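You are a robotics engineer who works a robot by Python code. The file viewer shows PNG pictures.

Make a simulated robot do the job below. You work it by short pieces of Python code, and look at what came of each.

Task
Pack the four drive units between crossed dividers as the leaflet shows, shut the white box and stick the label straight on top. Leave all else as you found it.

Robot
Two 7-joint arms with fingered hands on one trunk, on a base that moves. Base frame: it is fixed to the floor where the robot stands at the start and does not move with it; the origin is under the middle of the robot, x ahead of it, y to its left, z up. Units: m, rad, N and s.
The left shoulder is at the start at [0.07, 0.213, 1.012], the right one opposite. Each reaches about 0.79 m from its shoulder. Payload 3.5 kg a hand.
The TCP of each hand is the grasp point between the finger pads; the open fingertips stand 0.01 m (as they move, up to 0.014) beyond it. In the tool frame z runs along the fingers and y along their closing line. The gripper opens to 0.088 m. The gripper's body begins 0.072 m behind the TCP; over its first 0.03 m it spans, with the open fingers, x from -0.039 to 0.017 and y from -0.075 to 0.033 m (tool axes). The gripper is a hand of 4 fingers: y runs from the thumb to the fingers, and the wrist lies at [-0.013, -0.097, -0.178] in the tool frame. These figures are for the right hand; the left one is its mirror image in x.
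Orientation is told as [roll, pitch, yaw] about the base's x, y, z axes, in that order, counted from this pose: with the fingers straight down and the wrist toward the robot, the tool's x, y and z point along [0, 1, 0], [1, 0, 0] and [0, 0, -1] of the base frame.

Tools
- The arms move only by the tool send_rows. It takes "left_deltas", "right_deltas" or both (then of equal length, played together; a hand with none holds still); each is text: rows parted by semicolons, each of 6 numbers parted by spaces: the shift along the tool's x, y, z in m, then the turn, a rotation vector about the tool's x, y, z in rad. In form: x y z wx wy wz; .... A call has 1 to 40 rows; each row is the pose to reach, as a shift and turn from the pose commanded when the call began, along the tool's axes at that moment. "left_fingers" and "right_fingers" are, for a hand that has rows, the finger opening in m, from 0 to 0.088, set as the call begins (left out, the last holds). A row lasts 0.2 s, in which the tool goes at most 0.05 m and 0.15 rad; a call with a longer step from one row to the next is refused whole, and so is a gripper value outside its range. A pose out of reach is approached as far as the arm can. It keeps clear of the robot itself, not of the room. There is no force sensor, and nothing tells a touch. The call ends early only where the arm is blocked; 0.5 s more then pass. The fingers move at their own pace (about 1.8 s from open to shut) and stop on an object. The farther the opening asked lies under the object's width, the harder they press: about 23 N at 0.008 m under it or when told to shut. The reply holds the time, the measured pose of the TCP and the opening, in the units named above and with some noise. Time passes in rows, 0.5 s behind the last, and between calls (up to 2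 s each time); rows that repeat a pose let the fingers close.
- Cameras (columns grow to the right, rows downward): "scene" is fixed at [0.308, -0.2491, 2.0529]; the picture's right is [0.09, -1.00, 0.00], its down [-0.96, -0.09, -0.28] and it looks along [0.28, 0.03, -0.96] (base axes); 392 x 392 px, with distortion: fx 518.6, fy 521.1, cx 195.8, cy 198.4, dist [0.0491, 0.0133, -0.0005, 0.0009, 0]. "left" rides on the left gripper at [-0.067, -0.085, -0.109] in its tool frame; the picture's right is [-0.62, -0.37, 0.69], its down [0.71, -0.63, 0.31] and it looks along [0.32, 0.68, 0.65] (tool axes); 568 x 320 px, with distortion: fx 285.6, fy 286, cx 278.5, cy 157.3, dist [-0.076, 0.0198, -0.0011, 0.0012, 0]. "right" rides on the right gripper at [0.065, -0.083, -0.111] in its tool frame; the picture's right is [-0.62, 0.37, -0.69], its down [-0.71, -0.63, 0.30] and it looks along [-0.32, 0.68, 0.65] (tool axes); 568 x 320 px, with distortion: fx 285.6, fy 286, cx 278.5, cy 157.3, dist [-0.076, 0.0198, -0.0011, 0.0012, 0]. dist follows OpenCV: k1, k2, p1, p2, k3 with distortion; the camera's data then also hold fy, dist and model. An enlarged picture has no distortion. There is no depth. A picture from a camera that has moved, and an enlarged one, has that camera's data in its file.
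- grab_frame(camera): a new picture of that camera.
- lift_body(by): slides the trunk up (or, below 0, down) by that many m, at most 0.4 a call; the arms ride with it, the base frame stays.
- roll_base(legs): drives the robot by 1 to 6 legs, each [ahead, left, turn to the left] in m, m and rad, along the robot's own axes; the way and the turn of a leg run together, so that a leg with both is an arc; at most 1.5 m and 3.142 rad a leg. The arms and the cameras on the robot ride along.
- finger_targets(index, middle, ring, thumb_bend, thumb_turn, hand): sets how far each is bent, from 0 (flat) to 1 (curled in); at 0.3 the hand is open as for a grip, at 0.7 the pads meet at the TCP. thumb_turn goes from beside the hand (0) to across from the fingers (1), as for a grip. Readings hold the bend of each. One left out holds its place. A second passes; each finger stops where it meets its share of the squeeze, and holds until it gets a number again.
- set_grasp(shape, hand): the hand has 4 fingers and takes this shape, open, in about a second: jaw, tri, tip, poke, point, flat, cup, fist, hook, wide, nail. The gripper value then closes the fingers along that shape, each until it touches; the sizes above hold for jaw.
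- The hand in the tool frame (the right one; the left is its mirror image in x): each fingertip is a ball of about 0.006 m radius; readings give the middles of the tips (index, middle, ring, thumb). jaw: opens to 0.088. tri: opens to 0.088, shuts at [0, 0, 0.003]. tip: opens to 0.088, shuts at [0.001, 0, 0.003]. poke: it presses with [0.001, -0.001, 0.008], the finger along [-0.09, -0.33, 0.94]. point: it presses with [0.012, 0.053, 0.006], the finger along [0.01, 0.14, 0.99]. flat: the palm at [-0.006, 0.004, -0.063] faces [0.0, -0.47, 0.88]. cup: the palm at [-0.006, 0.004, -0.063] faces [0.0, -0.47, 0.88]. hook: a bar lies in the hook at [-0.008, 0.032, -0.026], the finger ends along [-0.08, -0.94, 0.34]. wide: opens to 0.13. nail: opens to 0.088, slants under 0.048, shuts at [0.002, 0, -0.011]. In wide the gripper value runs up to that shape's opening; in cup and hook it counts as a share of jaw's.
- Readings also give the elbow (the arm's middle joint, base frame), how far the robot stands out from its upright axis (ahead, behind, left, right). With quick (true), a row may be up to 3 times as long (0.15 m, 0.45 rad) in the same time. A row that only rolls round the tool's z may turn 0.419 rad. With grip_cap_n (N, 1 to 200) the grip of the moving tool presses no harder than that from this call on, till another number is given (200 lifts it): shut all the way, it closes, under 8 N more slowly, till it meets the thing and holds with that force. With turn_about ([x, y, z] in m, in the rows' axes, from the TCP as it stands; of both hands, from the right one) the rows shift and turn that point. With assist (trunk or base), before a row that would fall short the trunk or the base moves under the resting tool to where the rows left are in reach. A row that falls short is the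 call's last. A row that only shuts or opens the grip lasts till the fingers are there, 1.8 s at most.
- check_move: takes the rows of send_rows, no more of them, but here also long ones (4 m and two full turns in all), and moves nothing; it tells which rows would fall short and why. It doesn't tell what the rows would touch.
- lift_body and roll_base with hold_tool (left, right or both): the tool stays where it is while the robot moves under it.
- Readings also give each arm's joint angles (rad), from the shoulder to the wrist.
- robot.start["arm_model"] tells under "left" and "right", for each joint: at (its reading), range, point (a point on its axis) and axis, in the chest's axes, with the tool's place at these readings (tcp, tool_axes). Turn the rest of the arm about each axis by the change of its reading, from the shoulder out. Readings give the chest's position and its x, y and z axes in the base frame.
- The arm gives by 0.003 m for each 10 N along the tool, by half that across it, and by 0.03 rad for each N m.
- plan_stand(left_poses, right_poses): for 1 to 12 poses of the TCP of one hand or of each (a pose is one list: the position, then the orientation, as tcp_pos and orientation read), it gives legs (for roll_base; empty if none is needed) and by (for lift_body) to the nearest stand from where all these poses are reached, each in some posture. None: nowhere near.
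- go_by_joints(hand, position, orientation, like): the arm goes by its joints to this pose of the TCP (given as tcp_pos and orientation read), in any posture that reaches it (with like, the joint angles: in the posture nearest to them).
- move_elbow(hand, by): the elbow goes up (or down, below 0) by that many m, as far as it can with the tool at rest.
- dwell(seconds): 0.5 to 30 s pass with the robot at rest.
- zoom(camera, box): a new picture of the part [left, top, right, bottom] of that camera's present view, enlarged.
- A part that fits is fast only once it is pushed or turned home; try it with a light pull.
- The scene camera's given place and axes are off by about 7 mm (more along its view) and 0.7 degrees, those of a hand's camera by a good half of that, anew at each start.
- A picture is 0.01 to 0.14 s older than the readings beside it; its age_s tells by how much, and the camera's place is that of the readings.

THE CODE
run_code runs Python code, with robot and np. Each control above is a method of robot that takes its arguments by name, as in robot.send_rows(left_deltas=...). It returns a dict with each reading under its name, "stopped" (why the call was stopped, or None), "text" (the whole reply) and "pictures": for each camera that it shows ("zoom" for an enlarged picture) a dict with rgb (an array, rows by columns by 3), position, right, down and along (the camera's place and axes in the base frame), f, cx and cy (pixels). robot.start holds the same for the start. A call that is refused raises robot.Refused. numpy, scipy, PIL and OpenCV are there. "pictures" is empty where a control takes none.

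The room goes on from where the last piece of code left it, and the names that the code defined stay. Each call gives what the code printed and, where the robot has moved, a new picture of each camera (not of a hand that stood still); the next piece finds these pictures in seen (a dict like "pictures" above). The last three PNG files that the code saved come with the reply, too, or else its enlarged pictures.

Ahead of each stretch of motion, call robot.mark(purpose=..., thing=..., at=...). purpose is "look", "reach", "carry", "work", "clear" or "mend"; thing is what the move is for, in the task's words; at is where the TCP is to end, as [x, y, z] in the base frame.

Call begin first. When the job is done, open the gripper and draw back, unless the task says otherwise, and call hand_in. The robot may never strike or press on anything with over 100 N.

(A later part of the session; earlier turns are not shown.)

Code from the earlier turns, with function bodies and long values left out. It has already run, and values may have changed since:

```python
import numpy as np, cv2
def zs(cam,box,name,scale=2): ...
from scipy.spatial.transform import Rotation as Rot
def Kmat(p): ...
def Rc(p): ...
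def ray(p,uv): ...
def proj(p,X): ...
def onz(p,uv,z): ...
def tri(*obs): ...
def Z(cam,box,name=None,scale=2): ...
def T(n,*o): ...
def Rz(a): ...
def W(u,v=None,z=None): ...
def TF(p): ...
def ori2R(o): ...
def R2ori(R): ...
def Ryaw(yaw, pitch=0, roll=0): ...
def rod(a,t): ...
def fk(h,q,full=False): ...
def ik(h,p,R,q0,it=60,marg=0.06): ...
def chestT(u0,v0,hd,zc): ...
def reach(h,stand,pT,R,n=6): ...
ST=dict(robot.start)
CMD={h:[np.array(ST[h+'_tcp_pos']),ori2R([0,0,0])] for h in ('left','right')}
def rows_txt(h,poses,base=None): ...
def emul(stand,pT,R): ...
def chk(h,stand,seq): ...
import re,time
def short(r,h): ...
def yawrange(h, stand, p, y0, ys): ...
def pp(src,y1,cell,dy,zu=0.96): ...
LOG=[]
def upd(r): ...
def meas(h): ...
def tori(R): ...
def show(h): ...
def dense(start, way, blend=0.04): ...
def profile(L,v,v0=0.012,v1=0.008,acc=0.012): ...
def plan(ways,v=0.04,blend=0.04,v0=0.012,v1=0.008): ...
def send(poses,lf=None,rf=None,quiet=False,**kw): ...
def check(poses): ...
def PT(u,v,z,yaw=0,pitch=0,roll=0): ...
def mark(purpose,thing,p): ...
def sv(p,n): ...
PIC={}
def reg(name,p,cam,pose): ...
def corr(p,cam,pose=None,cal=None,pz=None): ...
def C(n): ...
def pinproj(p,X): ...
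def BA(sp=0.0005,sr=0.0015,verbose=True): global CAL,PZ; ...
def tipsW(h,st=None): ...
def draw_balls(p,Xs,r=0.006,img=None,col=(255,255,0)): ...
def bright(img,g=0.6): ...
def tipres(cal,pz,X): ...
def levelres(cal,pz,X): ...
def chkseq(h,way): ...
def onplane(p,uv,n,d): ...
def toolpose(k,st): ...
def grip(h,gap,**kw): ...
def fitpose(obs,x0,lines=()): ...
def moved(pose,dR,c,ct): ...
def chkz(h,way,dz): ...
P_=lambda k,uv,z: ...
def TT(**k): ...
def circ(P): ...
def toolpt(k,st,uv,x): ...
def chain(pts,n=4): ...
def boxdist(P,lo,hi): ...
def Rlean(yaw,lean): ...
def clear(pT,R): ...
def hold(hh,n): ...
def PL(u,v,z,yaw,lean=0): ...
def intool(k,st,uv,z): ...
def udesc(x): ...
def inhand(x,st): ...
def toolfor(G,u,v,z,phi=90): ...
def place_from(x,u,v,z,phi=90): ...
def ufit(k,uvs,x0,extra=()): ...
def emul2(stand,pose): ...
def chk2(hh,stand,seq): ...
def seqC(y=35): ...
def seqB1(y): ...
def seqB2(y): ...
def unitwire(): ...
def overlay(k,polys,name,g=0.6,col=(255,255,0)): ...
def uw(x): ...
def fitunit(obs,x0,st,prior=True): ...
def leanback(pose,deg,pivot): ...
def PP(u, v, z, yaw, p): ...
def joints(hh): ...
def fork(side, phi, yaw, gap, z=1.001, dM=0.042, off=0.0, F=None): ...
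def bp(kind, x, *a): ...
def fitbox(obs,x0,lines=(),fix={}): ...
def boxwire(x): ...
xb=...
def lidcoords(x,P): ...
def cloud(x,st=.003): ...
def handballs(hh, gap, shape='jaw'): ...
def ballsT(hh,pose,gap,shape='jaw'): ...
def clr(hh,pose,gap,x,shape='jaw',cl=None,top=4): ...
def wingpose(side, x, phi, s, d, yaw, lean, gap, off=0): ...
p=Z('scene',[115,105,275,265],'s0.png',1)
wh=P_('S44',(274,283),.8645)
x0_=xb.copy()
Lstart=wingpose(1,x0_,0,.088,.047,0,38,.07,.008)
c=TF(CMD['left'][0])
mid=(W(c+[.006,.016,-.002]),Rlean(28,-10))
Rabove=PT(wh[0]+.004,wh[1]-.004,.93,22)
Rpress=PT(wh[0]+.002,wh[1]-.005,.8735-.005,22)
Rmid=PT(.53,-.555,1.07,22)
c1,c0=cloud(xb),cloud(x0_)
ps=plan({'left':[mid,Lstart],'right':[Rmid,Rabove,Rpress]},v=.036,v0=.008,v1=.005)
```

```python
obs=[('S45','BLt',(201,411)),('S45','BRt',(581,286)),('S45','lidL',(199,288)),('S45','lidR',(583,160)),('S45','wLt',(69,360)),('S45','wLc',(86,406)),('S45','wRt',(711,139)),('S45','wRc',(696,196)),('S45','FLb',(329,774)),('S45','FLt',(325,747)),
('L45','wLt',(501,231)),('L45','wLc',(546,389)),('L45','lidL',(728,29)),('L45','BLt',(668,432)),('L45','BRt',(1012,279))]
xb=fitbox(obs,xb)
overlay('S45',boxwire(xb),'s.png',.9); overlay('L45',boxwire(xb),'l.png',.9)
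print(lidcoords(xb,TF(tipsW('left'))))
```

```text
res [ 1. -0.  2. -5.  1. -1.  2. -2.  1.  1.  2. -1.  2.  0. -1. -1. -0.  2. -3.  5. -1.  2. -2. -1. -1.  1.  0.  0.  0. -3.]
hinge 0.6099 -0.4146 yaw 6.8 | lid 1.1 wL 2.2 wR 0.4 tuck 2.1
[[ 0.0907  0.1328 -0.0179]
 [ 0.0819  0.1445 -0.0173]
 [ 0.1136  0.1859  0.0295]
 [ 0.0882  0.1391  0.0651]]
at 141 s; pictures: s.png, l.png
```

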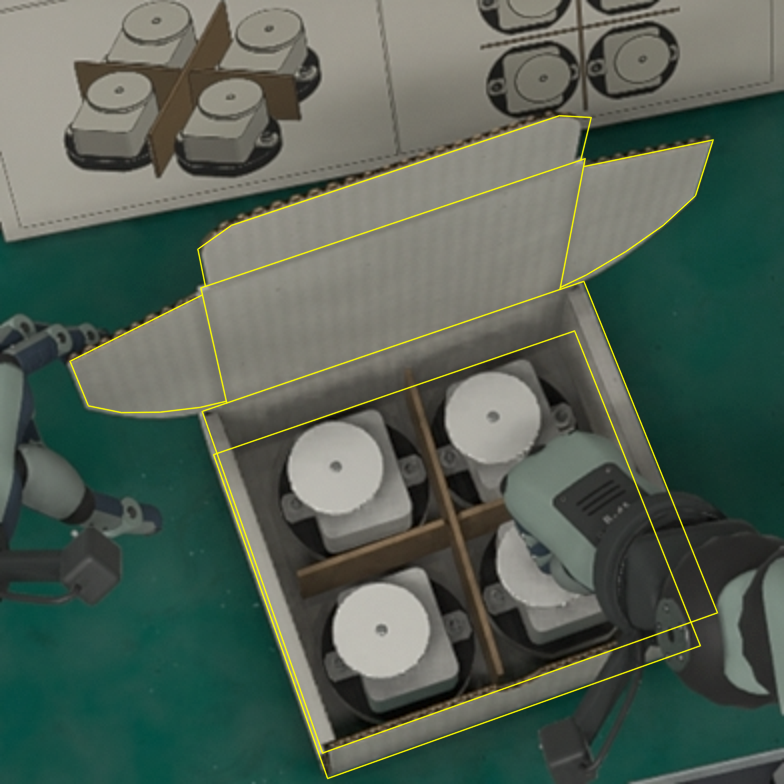

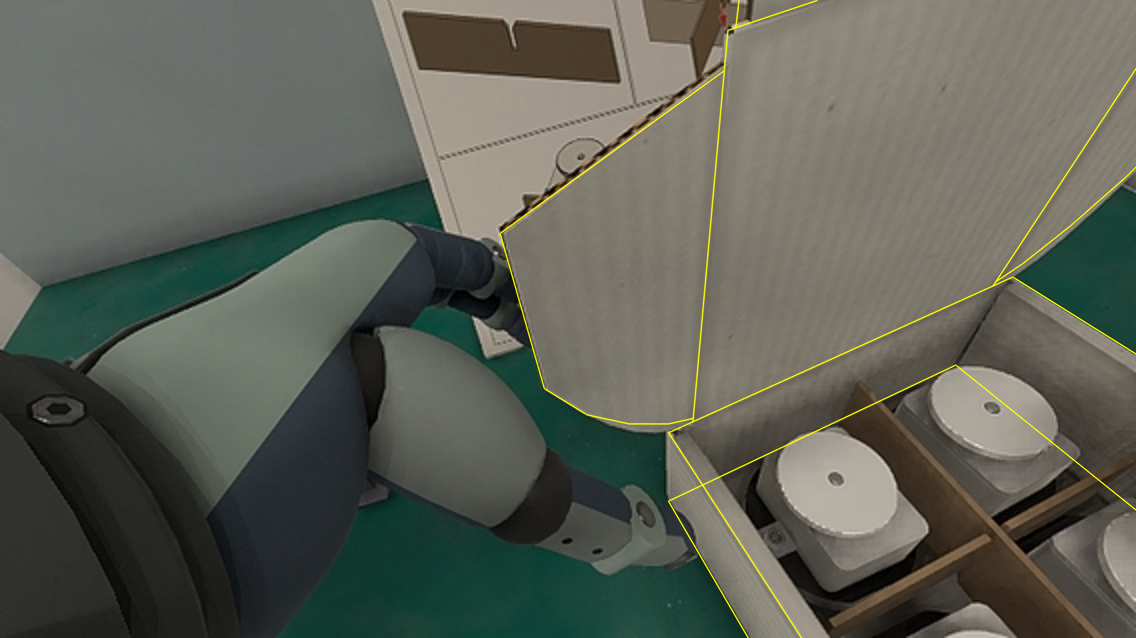

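```python
def xl(th,x=None): x=(xb if x is None else x).copy(); x[3]=th; return x
way=[wingpose(1,xl(th),ph,.082,.049,0,38,.07) for th,ph in((1,2),(6,10),(8,25),(8,45))]
mark('work','white box: fold the left lid wing in',way[-1][0])
ps=plan({'left':way},v=.012,v0=.006,v1=.006,blend=.01)
r=send(ps); show('right')
print(TF(tipsW('left')))
reg('S46',Z('scene',[115,105,275,265],'s.png',2),'scene',None)
reg('L46',Z('left',[190,0,568,320],'l.png',2),'left','L46')
```

```text
rows 6 clock 142.8
left T [ 0.514  -0.2893  0.9488] rpy [-38.4   0.3   6.9] gap 0.0708 | err mm [0.2 3.3 1. ] deg [-0.5  0.2  0.1] | elbow [0.397 0.025 1.288] q [2.26 0.79 0.48 2.4  0.29 0.79 0.16]
right T [ 0.4923 -0.4659  0.8721] rpy [-0.2 -0.5 21.7] gap 0.0002 | err mm [2.9 1.2 3.6] deg [ 0.  -0.5 -0.3] | elbow [ 0.288 -0.539  1.32 ] q [ 2.21 -0.17  0.19  1.9  -0.22  0.3  -0.45]
[[ 0.5562 -0.2914  0.9513]
 [ 0.5543 -0.2811  0.9418]
 [ 0.5024 -0.2454  0.9725]
 [ 0.473  -0.296   0.9466]]
at 143 s; pictures: scene, left, s.png, l.png
```

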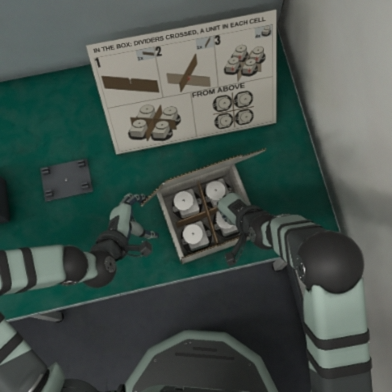

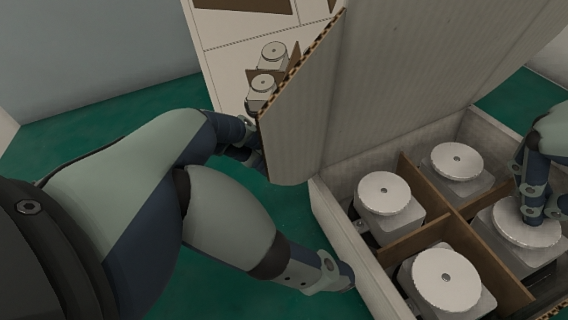

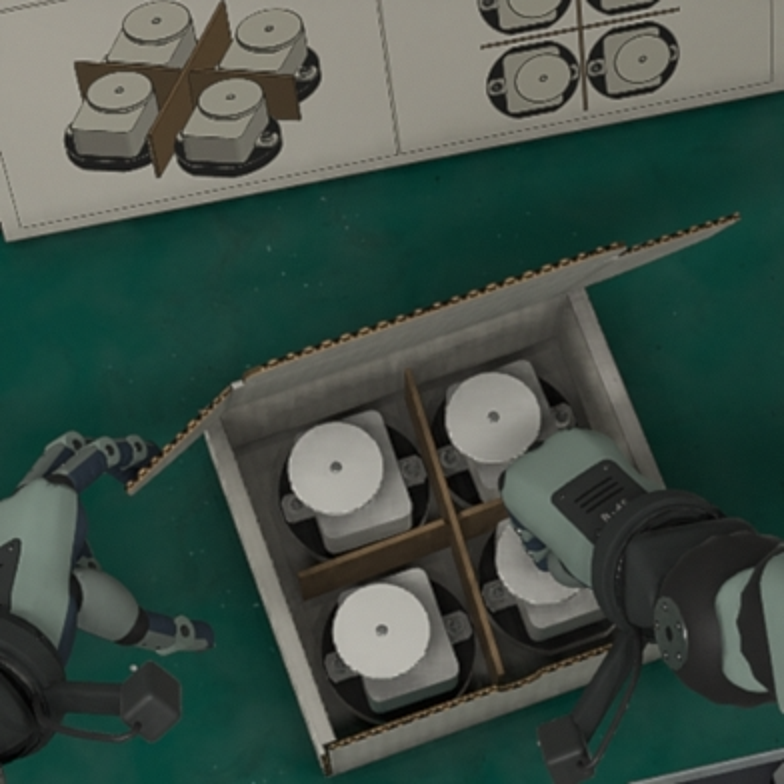

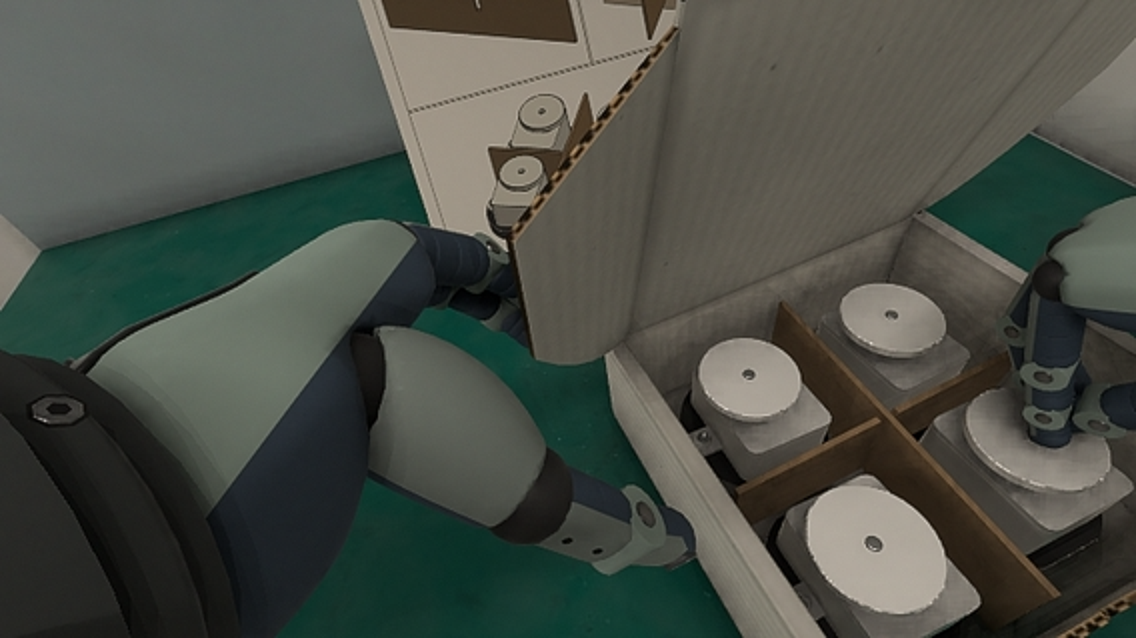

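```python
obs=[('S46','BRt',(581,286)),('S46','lidL',(236,385)),('S46','wLt',(129,491)),('S46','wRt',(740,214)),('S46','FLb',(329,774)),('S46','FLt',(325,747)),
('L46','wLt',(513,237)),('L46','wLc',(533,358)),('L46','BLt',(608,351)),('L46','BRt',(921,210))]
x1=fitbox(obs,xb,fix={0:xb[0],1:xb[1],2:xb[2]})
overlay('S46',boxwire(x1),'s.png',.9); overlay('L46',boxwire(x1),'l.png',.9)
print(lidcoords(x1,TF(tipsW('left'))), ST['right_fingertips'],TF(tipsW('right')))
```

```text
res [   7.   -7.  -22.    1.  -26. -127. -134.    3.    4.    0.    2.    3.   12.  149.  -14.    0.   -1.  -13.    3.   -2.]
hinge 0.6102 -0.4169 yaw 6.8 | lid 201.5 wL 31.3 wR 18.8 tuck 2.1
[[-0.0879  0.1309 -0.0071]
 [-0.0794  0.1414 -0.0111]
 [-0.1253  0.183  -0.0439]
 [-0.1141  0.1361 -0.0861]] [[0.0051, -0.0016, 0.0021], [-0.01, -0.0002, 0.0014], [-0.0232, 0.0034, -0.0005], [-0.0018, 0.0001, 0.0002]] [[ 0.4889 -0.4618  0.87  ]
 [ 0.4958 -0.4753  0.8707]
 [ 0.504  -0.4862  0.8727]
 [ 0.493  -0.4675  0.8719]]
at 143 s; pictures: s.png, l.png
```

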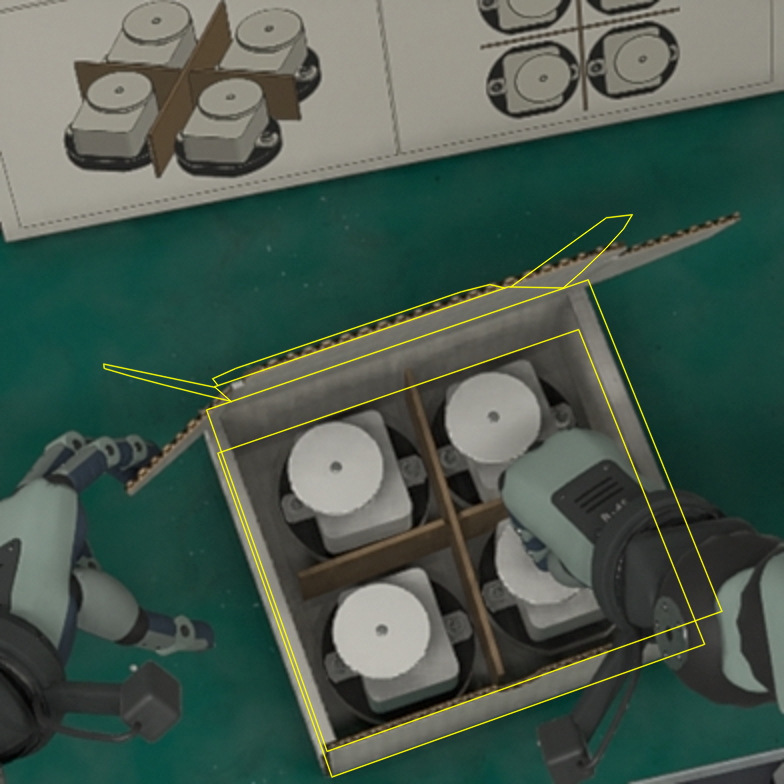

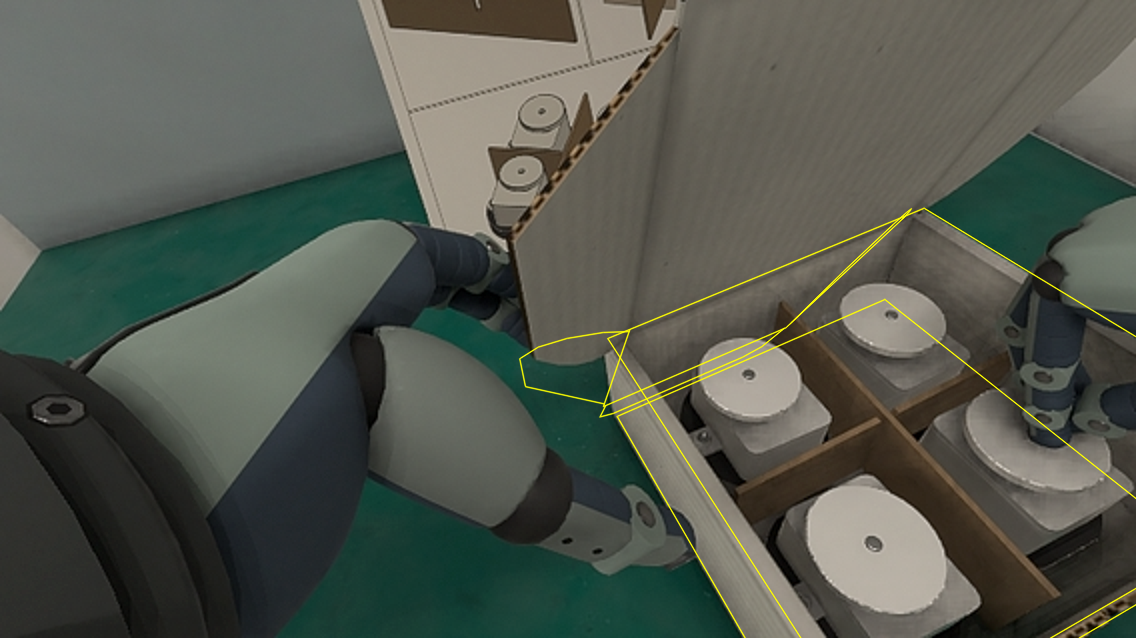

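```python
def fitang(obs,th,wl,wr,t,lines=(),free=False,x=None):
    x0=(xb if x is None else x).copy(); x0[3:]=th,wl,wr,t
    return fitbox(obs,x0,lines,fix={} if free else {0:x0[0],1:x0[1],2:x0[2]})
x1=fitang(obs,18,25,0,0,free=True)
overlay('S46',boxwire(x1),'s.png',.9); overlay('L46',boxwire(x1),'l.png',.9)
print(lidcoords(x1,TF(tipsW('left'))))
```

```text
res [  3.  -5.  -1.  -1.   0.  -2.   2.  -1.   2.   3.  -0.   6.  -2.   7.   0.   0.  -3. -10.   0.  -1.]
hinge 0.6093 -0.4150 yaw 6.9 | lid 15.5 wL 25.2 wR 0.0 tuck 0.0
[[0.0865 0.1291 0.0153]
 [0.0775 0.1396 0.0184]
 [0.1198 0.1813 0.0557]
 [0.1043 0.1345 0.0966]]
at 143 s; pictures: s.png, l.png
```

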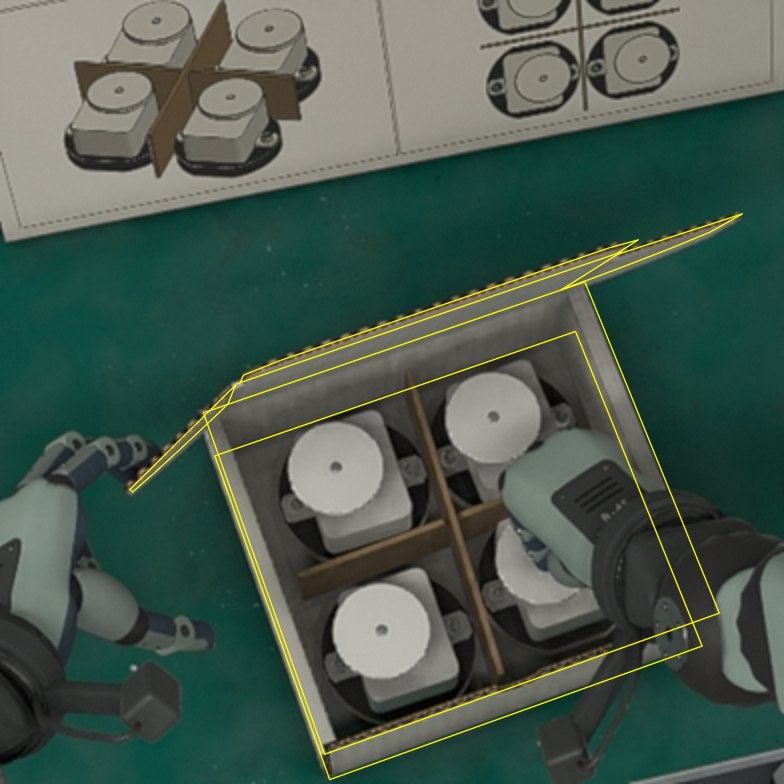

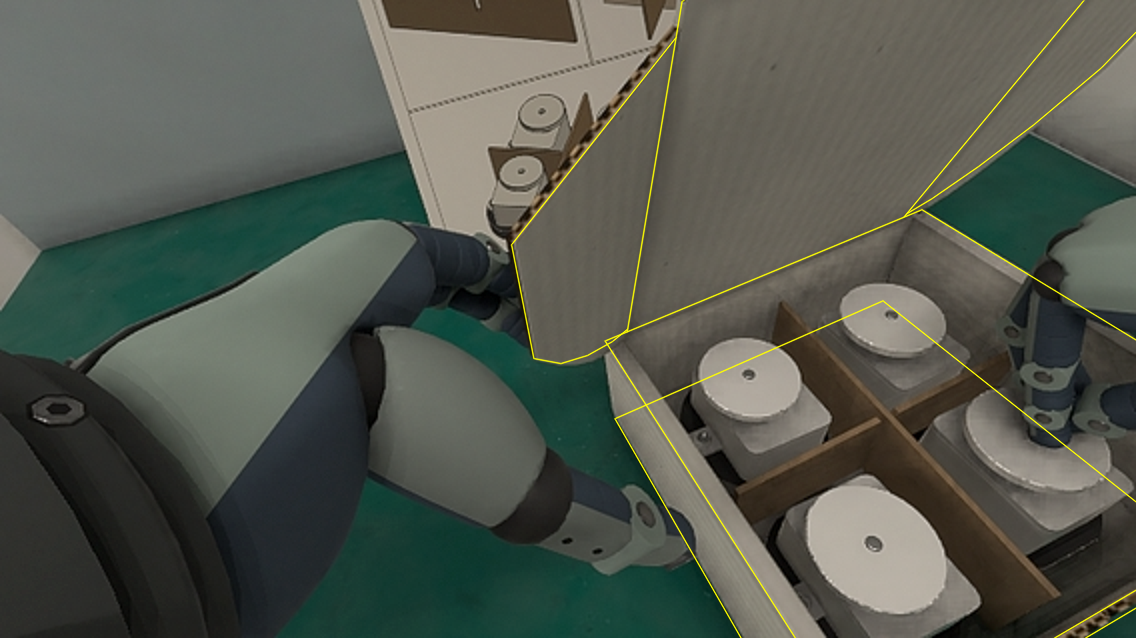

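```python
way=[wingpose(1,xl(th),ph,.082,d,0,38,.07) for th,ph,d in((17,45,.047),(17,68,.045),(15,92,.044))]
for w_,(th,ph) in zip(way,((17,45),(17,68),(15,92))):
    x_=xl(th); x_[4]=ph; print(clr('left',w_,.07,x_,'tri'),clr('right',meas('right'),0,x_,top=2))
mark('work','white box: fold the left lid wing in',way[-1][0])
ps=plan({'left':way},v=.012,v0=.006,v1=.006,blend=.01)
r=send(ps); show('right')
print(TF(tipsW('left')))
reg('S47',Z('scene',[115,105,275,265],'s.png',2),'scene',None)
reg('L47',Z('left',[190,0,568,320],'l.png',2),'left','L47')
```

```text
[(1, 'index', 'wL'), (7, 'middle', 'wL'), (27, 'palm', 'wL'), (34, 'ring', 'wL')] [(28, 'thumb', 'box'), (33, 'ring', 'box')]
[(1, 'index', 'wL'), (10, 'middle', 'wL'), (34, 'palm', 'wL'), (38, 'index', 'lid')] [(28, 'thumb', 'box'), (33, 'ring', 'box')]
[(1, 'index', 'wL'), (12, 'middle', 'wL'), (30, 'index', 'lid'), (36, 'palm', 'wL')] [(28, 'thumb', 'box'), (33, 'ring', 'box')]
rows 5 clock 144.3
left T [ 0.4941 -0.3276  0.9428] rpy [-38.4   0.2   6.8] gap 0.0718 | err mm [-0.4  1.4  4.4] deg [-0.4  0.2  0. ] | elbow [ 0.422 -0.047  1.3  ] q [2.18 0.55 0.57 2.4  0.42 0.9  0.47]
right T [ 0.4923 -0.466   0.8721] rpy [-0.2 -0.5 21.7] gap 0.0002 | err mm [3.  1.1 3.6] deg [ 0.  -0.5 -0.3] | elbow [ 0.29  -0.539  1.319] q [ 2.2  -0.17  0.19  1.9  -0.22  0.3  -0.45]
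[[ 0.5331 -0.3311  0.9441]
 [ 0.5344 -0.3195  0.9358]
 [ 0.4826 -0.2838  0.9665]
 [ 0.4531 -0.3343  0.9406]]
at 144 s; pictures: scene, left, s.png, l.png
```

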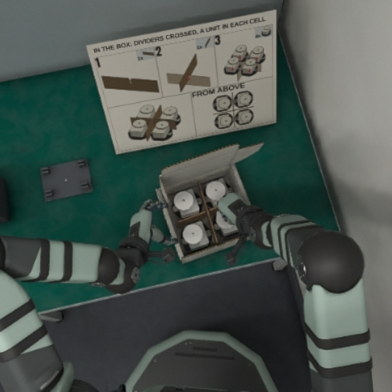

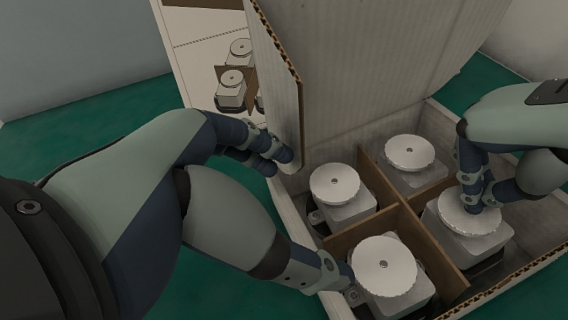

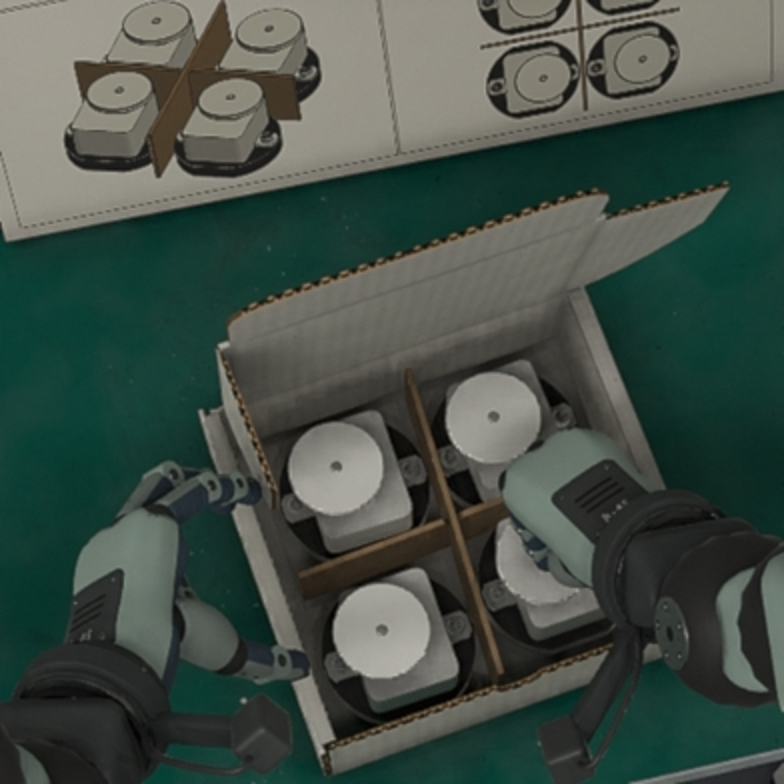

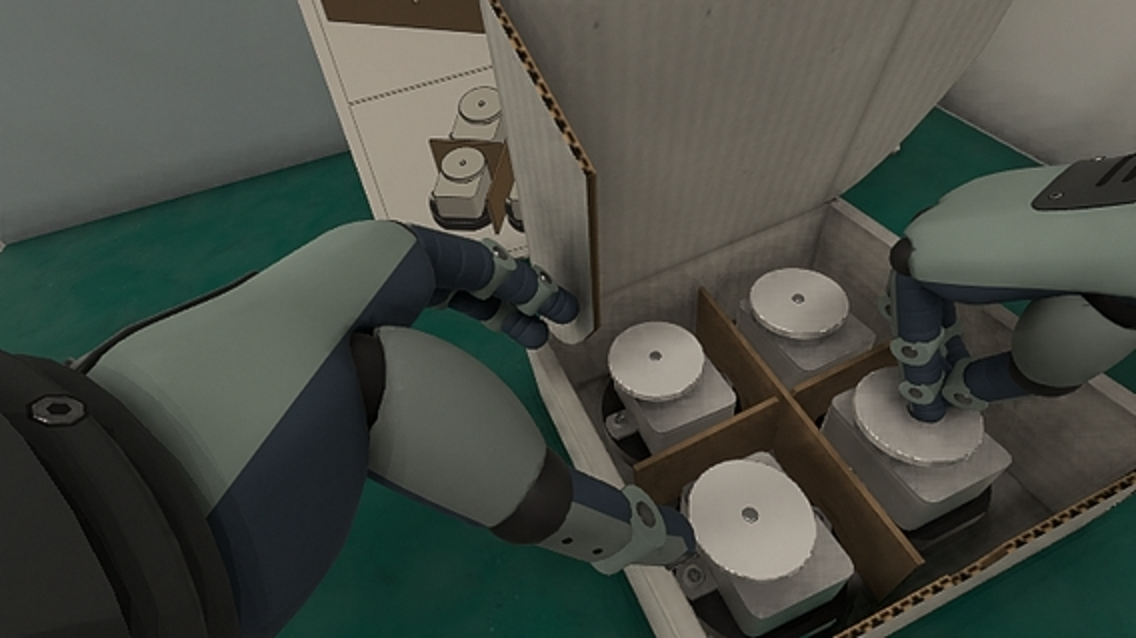

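```python
obs=[('S47','BRt',(581,286)),('S47','BLt',(201,411)),('S47','lidL',(221,345)),('S47','wLt',(275,495)),('S47','wRt',(729,182)),('S47','FLb',(329,774)),('S47','FLt',(325,747)),
('L47','wLt',(592,171)),('L47','wLc',(597,327)),('L47','BRt',(836,199))]
x1=fitang(obs,10,90,0,0)
print(lidcoords(x1,TF(tipsW('left'))),ST['left_fingertips'],ST['left_bend'])
```

```text
res [ 2. -5.  0.  0. -1. -0.  1. -6.  0. -0. -1.  2. -3.  5. -1.  5. -0. -1.  2. -4.]
hinge 0.6098 -0.4145 yaw 6.8 | lid 9.9 wL 93.2 wR -0.6 tuck 0.0
[[0.0824 0.0918 0.053 ]
 [0.0738 0.1032 0.0518]
 [0.1121 0.1448 0.0931]
 [0.0926 0.0981 0.1322]] [[-0.0072, 0.0383, 0.0039], [0.0068, 0.041, 0.0033], [0.0205, -0.0064, -0.0465], [0.0001, -0.0415, 0.003]] [0.4, 0.38, 0.95, 0.37, 0.98]
at 144 s; pictures: none, as the robot has not moved
```

```python
way=[wingpose(1,xl(th),ph,.080,d,0,38,.07) for th,ph,d in((11,104,.049),(10,116,.049))]
mark('work','white box: set the crease of the left lid wing',way[-1][0])
ps=plan({'left':way},v=.01,v0=.006,v1=.006,blend=.01)
r=send(ps)
print(TF(tipsW('left')))
reg('S48',Z('scene',[115,105,275,265],'s0.png',2),'scene',None)
back=[wingpose(1,xl(8),92,.082,.049,0,38,.07),wingpose(1,xl(8),68,.084,.049,0,38,.07)]
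mark('clear','white box: ease off the left lid wing',back[-1][0])
ps=plan({'left':back},v=.015,v0=.008,v1=.008,blend=.01)
r=send(ps)
reg('S49',Z('scene',[115,105,275,265],'s.png',2),'scene',None)
reg('L49',Z('left',[190,0,568,320],'l.png',2),'left','L49')
```

```text
rows 3 clock 145.4
left T [ 0.5003 -0.3464  0.9442] rpy [-38.4   0.3   6.8] gap 0.0725 | err mm [-0.1  2.8  3. ] deg [-0.4  0.3  0. ] | elbow [ 0.421 -0.069  1.309] q [2.18 0.47 0.62 2.35 0.48 0.87 0.57]
[[ 0.5423 -0.3493  0.9455]
 [ 0.5406 -0.3383  0.9371]
 [ 0.4888 -0.3025  0.968 ]
 [ 0.4593 -0.3531  0.942 ]]
rows 4 clock 147.3
left T [ 0.5012 -0.3084  0.9502] rpy [-38.3   0.3   6.5] gap 0.0711 | err mm [-1.   0.3  2.3] deg [-0.4  0.2 -0.3] | elbow [ 0.407 -0.003  1.297] q [2.24 0.68 0.52 2.42 0.35 0.84 0.3 ]
at 147 s; pictures: scene, left, s0.png, s.png, l.png
```

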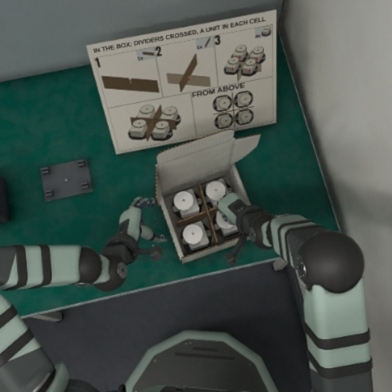

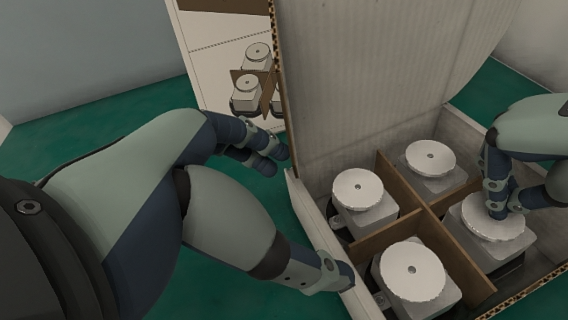

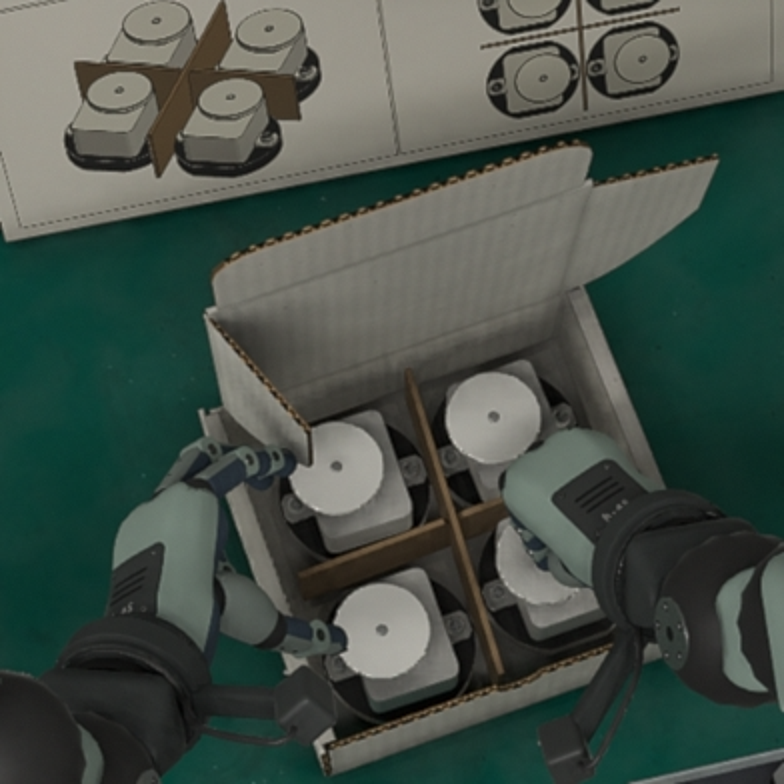

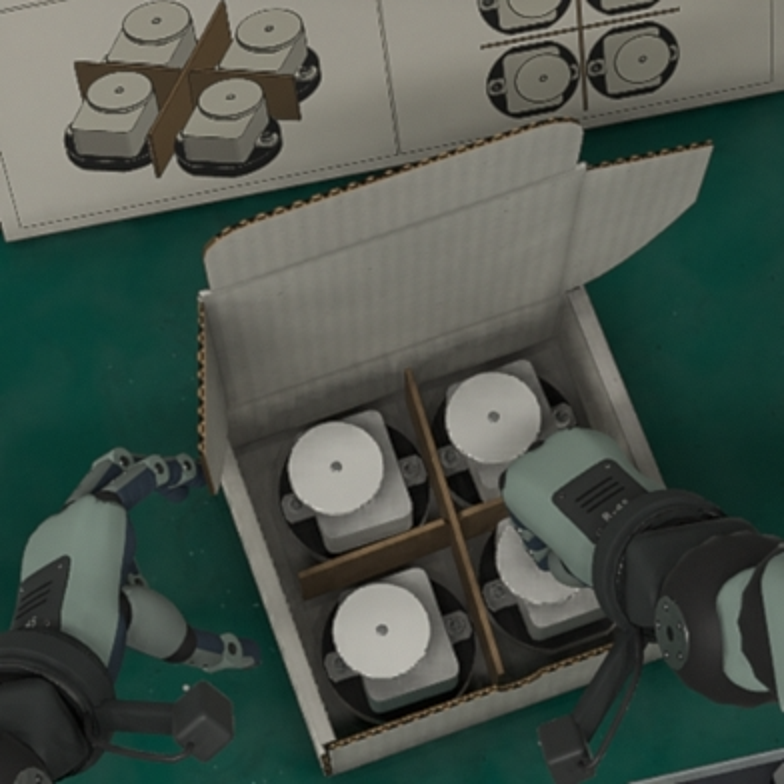

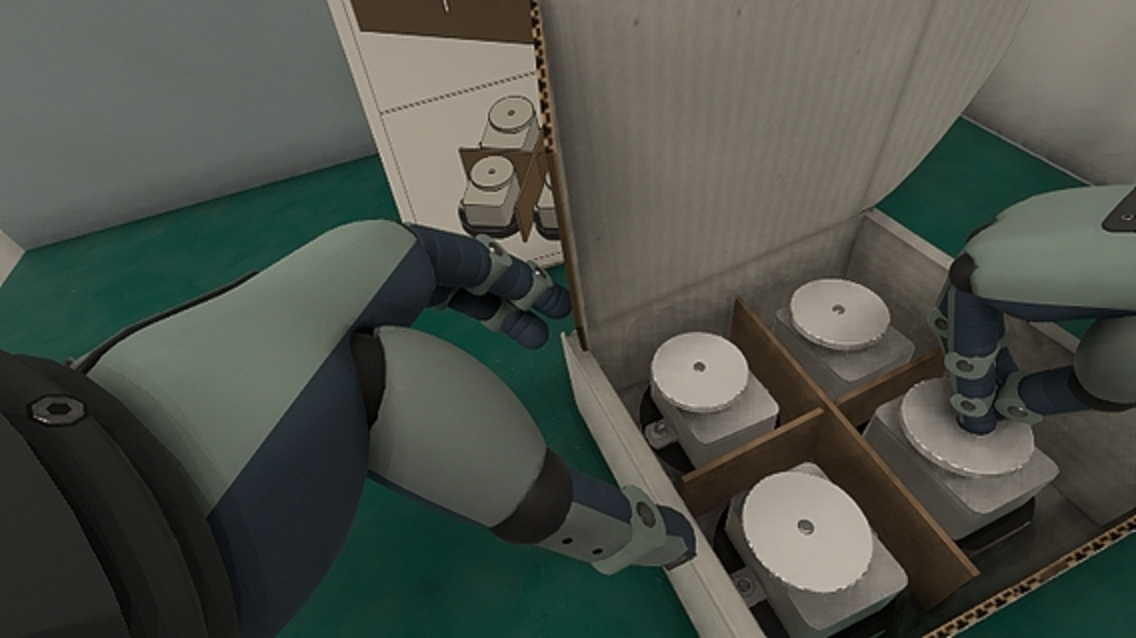

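```python
obs=[('S48','BRt',(581,286)),('S48','lidL',(207,312)),('S48','wLt',(309,430)),('S48','wLc',(310,464)),('S48','wRt',(718,156)),('S48','lidR',(591,182))]
x1=fitang(obs,5,115,0,0)
obs=[('S49','BRt',(581,286)),('S49','lidL',(200,293)),('S49','wLt',(202,459)),('S49','wLc',(215,492)),('S49','wRt',(713,142)),('S49','lidR',(585,164)),('L49','wLt',(551,157))]
x2=fitang(obs,2,75,0,0)
lc=lidcoords(x2,TF(tipsW('left'))); print(lc,ST['left_fingertips'])
f=np.radians(x2[4]); print('tip off wing',(lc[0,1]-.086)*np.sin(f)-lc[0,2]*np.cos(f),'d',(lc[0,1]-.086)*np.cos(f)+lc[0,2]*np.sin(f))
Z('left',[400-100,100,400+20,200],'l.png',1) if False else None
p=Z('left',[340,110,420,190],'l.png',2); p=Z('scene',[135,180,175,220],'s.png',2)
```

```text
res [ 1. -1. -1. -1.  0.  1.  2.  1. -1.  1. -0. -1.]
hinge 0.6081 -0.4136 yaw 6.8 | lid 4.2 wL 114.5 wR -0.7 tuck 0.0
res [ 2. -1.  0.  0.  1. -4. -1.  2. -1.  1. -0.  0. -0.  1.]
hinge 0.6078 -0.4139 yaw 6.8 | lid 1.3 wL 70.7 wR -0.7 tuck 0.0
[[0.0812 0.11   0.0508]
 [0.0724 0.1204 0.0508]
 [0.1042 0.1623 0.0971]
 [0.079  0.1158 0.1331]] [[-0.0069, 0.0408, 0.0028], [0.0068, 0.041, 0.0033], [0.0205, -0.0064, -0.0465], [0.0001, -0.0415, 0.003]]
tip off wing 0.0059031585313435685 d 0.05584538681246927
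at 147 s; pictures: l.png, s.png
```

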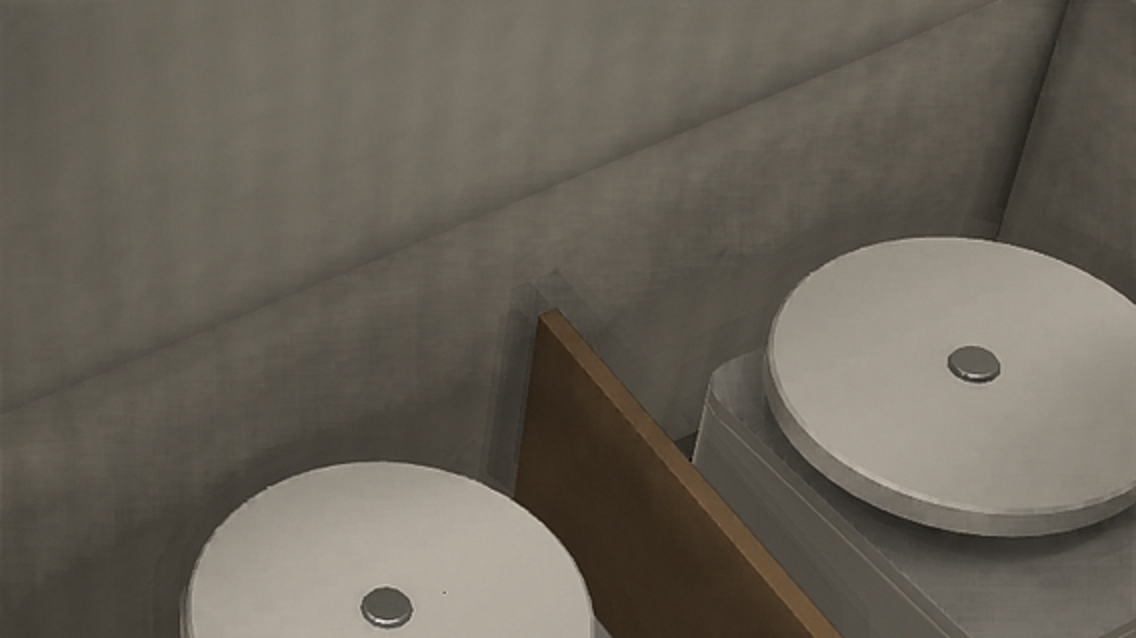

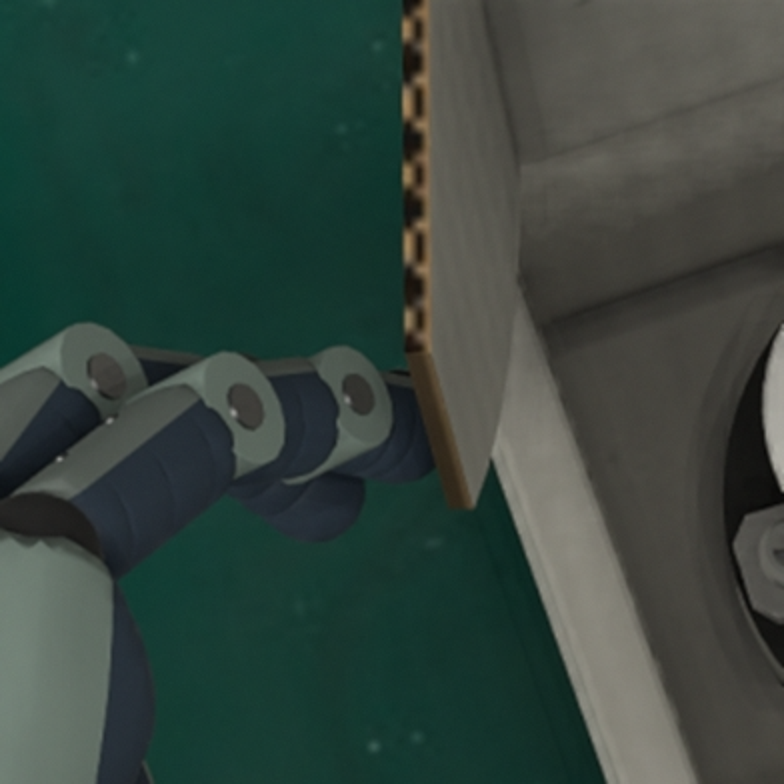

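```python
xb=x2.copy(); xb[:3]=(.6095,-.4143,6.8); print(xb)
def chest(): return np.array(ST['chest position']),np.array(ST['chest axes']).T
def iksim(hh,q,poses,ch=None,wt=np.ones(7)):
    c,Rch=ch or chest(); q=np.array(q,float); out=[]
    for p,R in poses:
        pt=Rch.T@(p-c); Rt=Rch.T@R
        for it in range(8):
            pp,RR,pts_,ax=fk(hh,q,True)
            e=np.r_[pt-pp,Rot.from_matrix(Rt@RR.T).as_rotvec()]
            J=np.vstack([np.cross(ax,pp-pts_).T,ax.T])*wt
            q=q+wt*(J.T@np.linalg.solve(J@J.T+1e-5*np.eye(6),e))
        out.append((q.copy(),TF(c+fk(hh,q,True)[2]@Rch.T)))
    return out
def path(start,way,n=30,blend=.04):
    f,L=dense(start,way,blend); return [f(t*L) for t in np.linspace(0,1,n)]
st=(W(.5746,-.3152,1.0023),Ryaw(39))
o=iksim('left',[2.32,-0.06,0.7,1.67,1.2,-0.3,0.85],path(st,[mid,Lstart])); print(o[-1][0].round(2),o[-1][1][3].round(3),' actual [2.28 0.84 0.48 2.22 0.26 0.58 0.06] elbow .392 .038 1.286')
st=(W(.6136,-.5823,1.1092),Ryaw(20.8))
o=iksim('right',[2.3,-0.2,-0.45,1.04,-0.97,-0.42,0.13],path(st,[Rmid,Rabove,Rpress])); print(o[-1][0].round(2),o[-1][1][3].round(3),' actual [2.21 -0.17 0.19 1.9 -0.22 0.28 -0.44] elbow .288 -.541 1.32')
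print([ (j['range']) for j in robot.start['arm_model']['right']['joints']] if 'joints' in robot.start['arm_model']['right'] else robot.start['arm_model']['right'].keys())
```

```text
[ 0.6095 -0.4143  6.8     1.2921 70.7276 -0.7163  0.    ]
[2.27 0.82 0.47 2.22 0.26 0.6  0.07] [0.392 0.035 1.288]  actual [2.28 0.84 0.48 2.22 0.26 0.58 0.06] elbow .392 .038 1.286
[ 2.15 -0.67 -0.33  1.86 -0.74  0.42 -0.12] [ 0.289 -0.411  1.28 ]  actual [2.21 -0.17 0.19 1.9 -0.22 0.28 -0.44] elbow .288 -.541 1.32
dict_keys(['at', 'range', 'point', 'axis', 'slides', 'tcp', 'tool_axes'])
at 147 s; pictures: none, as the robot has not moved
```

```python
print(np.array(robot.start['arm_model']['right']['range']).round(2)); print(np.array(robot.start['arm_model']['left']['range']).round(2))
for t in LOG[-60:]:
    m=re.findall(r'right_joint angles[^\[]*\[([^\]]*)\]',t); e=re.findall(r'right_elbow[^\[]*\[([^\]]*)\]',t); c=re.findall(r'right_tcp_pos[^\[]*\[([^\]]*)\]',t)
    if m: print(np.round(np.array(m[0].split(','),float),2),TF(np.array(e[0].split(','),float)).round(2),TF(np.array(c[0].split(','),float)).round(2))
print(LOG[-1])
```

```text
[[-1.15  2.97]
 [-0.4   2.57]
 [-2.57  2.57]
 [ 0.03  2.51]
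 [-1.47  1.47]
 [-2.01  2.01]
 [-3.    3.  ]]
[[-1.15  2.97]
 [-0.4   2.57]
 [-2.57  2.57]
 [ 0.03  2.51]
 [-1.47  1.47]
 [-2.01  2.01]
 [-3.    3.  ]]
[ 2.66 -0.13 -0.71  1.54 -1.23 -0.46 -0.17] [ 0.18 -0.47  1.26] [ 0.46 -0.6   1.02]
[ 2.66 -0.13 -0.71  1.53 -1.22 -0.46 -0.17] [ 0.18 -0.47  1.26] [ 0.46 -0.6   1.02]
[ 2.66 -0.13 -0.71  1.53 -1.23 -0.46 -0.17] [ 0.18 -0.47  1.26] [ 0.46 -0.6   1.02]
[ 2.65 -0.13 -0.71  1.53 -1.22 -0.46 -0.17] [ 0.18 -0.48  1.26] [ 0.46 -0.6   1.02]
[ 2.66 -0.13 -0.71  1.53 -1.23 -0.46 -0.17] [ 0.18 -0.47  1.26] [ 0.46 -0.6   1.02]
[ 2.66 -0.13 -0.71  1.53 -1.23 -0.46 -0.17] [ 0.18 -0.47  1.26] [ 0.46 -0.6   1.02]
[ 2.66 -0.13 -0.71  1.53 -1.23 -0.46 -0.17] [ 0.18 -0.47  1.26] [ 0.46 -0.6   1.02]
[ 2.66 -0.13 -0.71  1.53 -1.23 -0.46 -0.17] [ 0.18 -0.48  1.35] [ 0.46 -0.6   1.11]
[ 2.66 -0.13 -0.71  1.53 -1.23 -0.46 -0.17] [ 0.18 -0.48  1.35] [ 0.46 -0.6   1.11]
[ 2.66 -0.13 -0.71  1.53 -1.23 -0.46 -0.17] [ 0.18 -0.48  1.35] [ 0.46 -0.6   1.11]
[ 2.66 -0.13 -0.71  1.53 -1.23 -0.46 -0.17] [ 0.18 -0.48  1.35] [ 0.46 -0.6   1.11]
[ 2.66 -0.13 -0.71  1.53 -1.23 -0.46 -0.17] [ 0.18 -0.48  1.35] [ 0.45 -0.6   1.11]
[ 2.66 -0.13 -0.71  1.53 -1.23 -0.46 -0.17] [ 0.18 -0.48  1.35] [ 0.45 -0.6   1.11]
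[ 2.66 -0.13 -0.71  1.53 -1.23 -0.46 -0.17] [ 0.18 -0.48  1.35] [ 0.46 -0.6   1.11]
[ 2.66 -0.13 -0.71  1.53 -1.23 -0.46 -0.17] [ 0.18 -0.48  1.35] [ 0.46 -0.6   1.11]
[ 2.66 -0.13 -0.71  1.53 -1.23 -0.46 -0.17] [ 0.18 -0.48  1.35] [ 0.46 -0.6   1.11]
[ 2.66 -0.13 -0.71  1.53 -1.23 -0.46 -0.17] [ 0.18 -0.48  1.35] [ 0.46 -0.6   1.11]
[ 2.66 -0.13 -0.71  1.54 -1.23 -0.46 -0.17] [ 0.18 -0.48  1.35] [ 0.46 -0.6   1.11]
[ 2.66 -0.13 -0.71  1.54 -1.23 -0.46 -0.17] [ 0.18 -0.47  1.35] [ 0.46 -0.6   1.11]
[ 2.66 -0.13 -0.71  1.54 -1.23 -0.46 -0.17] [ 0.18 -0.48  1.35] [ 0.46 -0.6   1.11]
[ 2.66 -0.13 -0.71  1.54 -1.23 -0.46 -0.17] [ 0.18 -0.48  1.35] [ 0.46 -0.6   1.11]
[ 2.66 -0.13 -0.71  1.54 -1.23 -0.46 -0.17] [ 0.18 -0.48  1.35] [ 0.46 -0.6   1.11]
[ 2.65 -0.13 -0.71  1.54 -1.22 -0.45 -0.18] [ 0.18 -0.48  1.35] [ 0.46 -0.59  1.11]
[ 2.65 -0.13 -0.71  1.54 -1.22 -0.45 -0.17] [ 0.18 -0.48  1.35] [ 0.46 -0.59  1.11]
[ 2.65 -0.13 -0.71  1.54 -1.22 -0.45 -0.17] [ 0.18 -0.48  1.35] [ 0.46 -0.59  1.11]
[ 2.65 -0.13 -0.71  1.54 -1.22 -0.45 -0.17] [ 0.18 -0.48  1.35] [ 0.46 -0.59  1.11]
[ 2.66 -0.13 -0.71  1.53 -1.23 -0.46 -0.16] [ 0.18 -0.48  1.35] [ 0.46 -0.6   1.11]
[ 2.66 -0.13 -0.71  1.53 -1.23 -0.46 -0.17] [ 0.18 -0.47  1.35] [ 0.46 -0.6   1.11]
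[ 2.66 -0.13 -0.71  1.53 -1.23 -0.46 -0.17] [ 0.18 -0.47  1.35] [ 0.46 -0.6   1.11]
[ 2.65 -0.13 -0.71  1.54 -1.23 -0.45 -0.17] [ 0.18 -0.48  1.35] [ 0.46 -0.6   1.11]
[ 2.66 -0.13 -0.71  1.53 -1.23 -0.46 -0.17] [ 0.18 -0.47  1.35] [ 0.46 -0.6   1.11]
[ 2.66 -0.13 -0.71  1.53 -1.23 -0.46 -0.17] [ 0.34 -0.46  1.35] [ 0.61 -0.58  1.11]
[ 2.65 -0.13 -0.71  1.53 -1.23 -0.46 -0.17] [ 0.34 -0.46  1.35] [ 0.61 -0.58  1.11]
[ 2.65 -0.13 -0.71  1.53 -1.23 -0.46 -0.17] [ 0.34 -0.46  1.35] [ 0.61 -0.58  1.11]
[ 2.66 -0.13 -0.71  1.54 -1.23 -0.46 -0.17] [ 0.34 -0.46  1.35] [ 0.61 -0.58  1.11]
[ 2.65 -0.13 -0.71  1.53 -1.23 -0.46 -0.17] [ 0.34 -0.46  1.35] [ 0.61 -0.58  1.11]
[ 2.65 -0.13 -0.71  1.53 -1.23 -0.46 -0.17] [ 0.34 -0.46  1.35] [ 0.61 -0.58  1.11]
[ 2.65 -0.13 -0.71  1.53 -1.23 -0.46 -0.17] [ 0.34 -0.46  1.35] [ 0.61 -0.58  1.11]
[ 2.65 -0.13 -0.71  1.53 -1.23 -0.46 -0.17] [ 0.34 -0.46  1.35] [ 0.61 -0.58  1.11]
[ 2.65 -0.13 -0.71  1.53 -1.23 -0.46 -0.17] [ 0.34 -0.46  1.35] [ 0.61 -0.58  1.11]
[ 2.66 -0.13 -0.71  1.54 -1.23 -0.46 -0.17] [ 0.34 -0.46  1.35] [ 0.61 -0.58  1.11]
[ 2.66 -0.13 -0.71  1.54 -1.23 -0.46 -0.17] [ 0.34 -0.46  1.35] [ 0.61 -0.58  1.11]
[ 2.66 -0.13 -0.71  1.53 -1.23 -0.46 -0.17] [ 0.34 -0.46  1.35] [ 0.61 -0.58  1.11]
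[ 2.66 -0.13 -0.71  1.54 -1.23 -0.46 -0.17] [ 0.34 -0.46  1.35] [ 0.61 -0.58  1.11]
[ 2.66 -0.13 -0.71  1.54 -1.23 -0.46 -0.17] [ 0.34 -0.46  1.35] [ 0.61 -0.58  1.11]
[ 2.66 -0.13 -0.71  1.54 -1.23 -0.46 -0.17] [ 0.34 -0.46  1.35] [ 0.61 -0.58  1.11]
[ 2.66 -0.13 -0.71  1.54 -1.23 -0.46 -0.17] [ 0.34 -0.46  1.35] [ 0.61 -0.58  1.11]
[ 2.66 -0.13 -0.71  1.54 -1.23 -0.46 -0.17] [ 0.34 -0.46  1.35] [ 0.61 -0.58  1.11]
[ 2.65 -0.13 -0.71  1.53 -1.23 -0.45 -0.17] [ 0.34 -0.46  1.35] [ 0.61 -0.58  1.11]
[ 2.33 -0.1  -0.34  0.82 -1.01 -0.67  0.25] [ 0.26 -0.57  1.29] [ 0.61 -0.58  1.11]
[ 2.33 -0.1  -0.34  0.82 -1.01 -0.67  0.25] [ 0.26 -0.57  1.29] [ 0.61 -0.58  1.11]
[ 2.33 -0.1  -0.34  0.82 -1.01 -0.67  0.25] [ 0.26 -0.57  1.29] [ 0.61 -0.58  1.11]
[ 2.33 -0.1  -0.34  0.82 -1.01 -0.67  0.25] [ 0.26 -0.57  1.29] [ 0.61 -0.58  1.11]
[ 2.3  -0.21 -0.45  1.05 -0.97 -0.42  0.13] [ 0.27 -0.54  1.35] [ 0.61 -0.58  1.11]
[ 2.3  -0.2  -0.45  1.04 -0.97 -0.42  0.13] [ 0.27 -0.54  1.34] [ 0.61 -0.58  1.11]
[ 2.21 -0.17  0.19  1.9  -0.22  0.28 -0.44] [ 0.29 -0.54  1.32] [ 0.49 -0.47  0.88]
[ 2.21 -0.17  0.19  1.9  -0.22  0.3  -0.45] [ 0.29 -0.54  1.32] [ 0.49 -0.47  0.87]
[ 2.2  -0.17  0.19  1.9  -0.22  0.3  -0.45] [ 0.29 -0.54  1.32] [ 0.49 -0.47  0.87]
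[ 2.2  -0.17  0.19  1.9  -0.22  0.3  -0.45] [ 0.29 -0.54  1.32] [ 0.49 -0.47  0.87]
[ 2.2  -0.17  0.19  1.9  -0.22  0.3  -0.45] [ 0.29 -0.54  1.32] [ 0.49 -0.47  0.87]
clock: 147.3
left_tcp_pos: [0.5712, -0.1416, 0.9502]
left_orientation: [-0.669, 0.005, 0.422]
left_finger_gap: 0.0711
left_shape: tri
left_bend: [0.38, 0.38, 0.95, 0.37, 0.98]
left_fingertips: [[-0.0069, 0.0408, 0.0028], [0.0068, 0.041, 0.0033], [0.0205, -0.0064, -0.0465], [0.0001, -0.0415, 0.003]]
left_joint angles: [2.238, 0.679, 0.52, 2.419, 0.346, 0.845, 0.302]
left_elbow: [0.389, 0.1205, 1.2966]
right_tcp_pos: [0.6108, -0.2946, 0.8721]
right_orientation: [-0.003, -0.009, 0.688]
right_finger_gap: 0.0002
right_shape: jaw
right_bend: [0.72, 0.72, 0.71, 0.75, 1.0]
right_fingertips: [[0.0051, -0.0016, 0.0021], [-0.01, -0.0002, 0.0014], [-0.0232, 0.0034, -0.0005], [-0.0018, 0.0001, 0.0002]]
right_joint angles: [2.201, -0.171, 0.19, 1.897, -0.223, 0.302, -0.45]
right_elbow: [0.4404, -0.4255, 1.3189]
left joints allow a turn about the tool's z of: [0.0, 0.0]
trunk travel left (down, up): [-0.735, 0.105]
robot x, y, heading: [0.1162, -0.2673, 0.004]
stands out: [0.538, 0.265, 0.463, 0.273]
chest position: [0.1203, -0.2699, 1.172]
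chest axes: [[1.0, 0.0053, -0.0014], [-0.0053, 1.0, -0.001], [0.0014, 0.001, 1.0]]
at 147 s; pictures: none, as the robot has not moved
```

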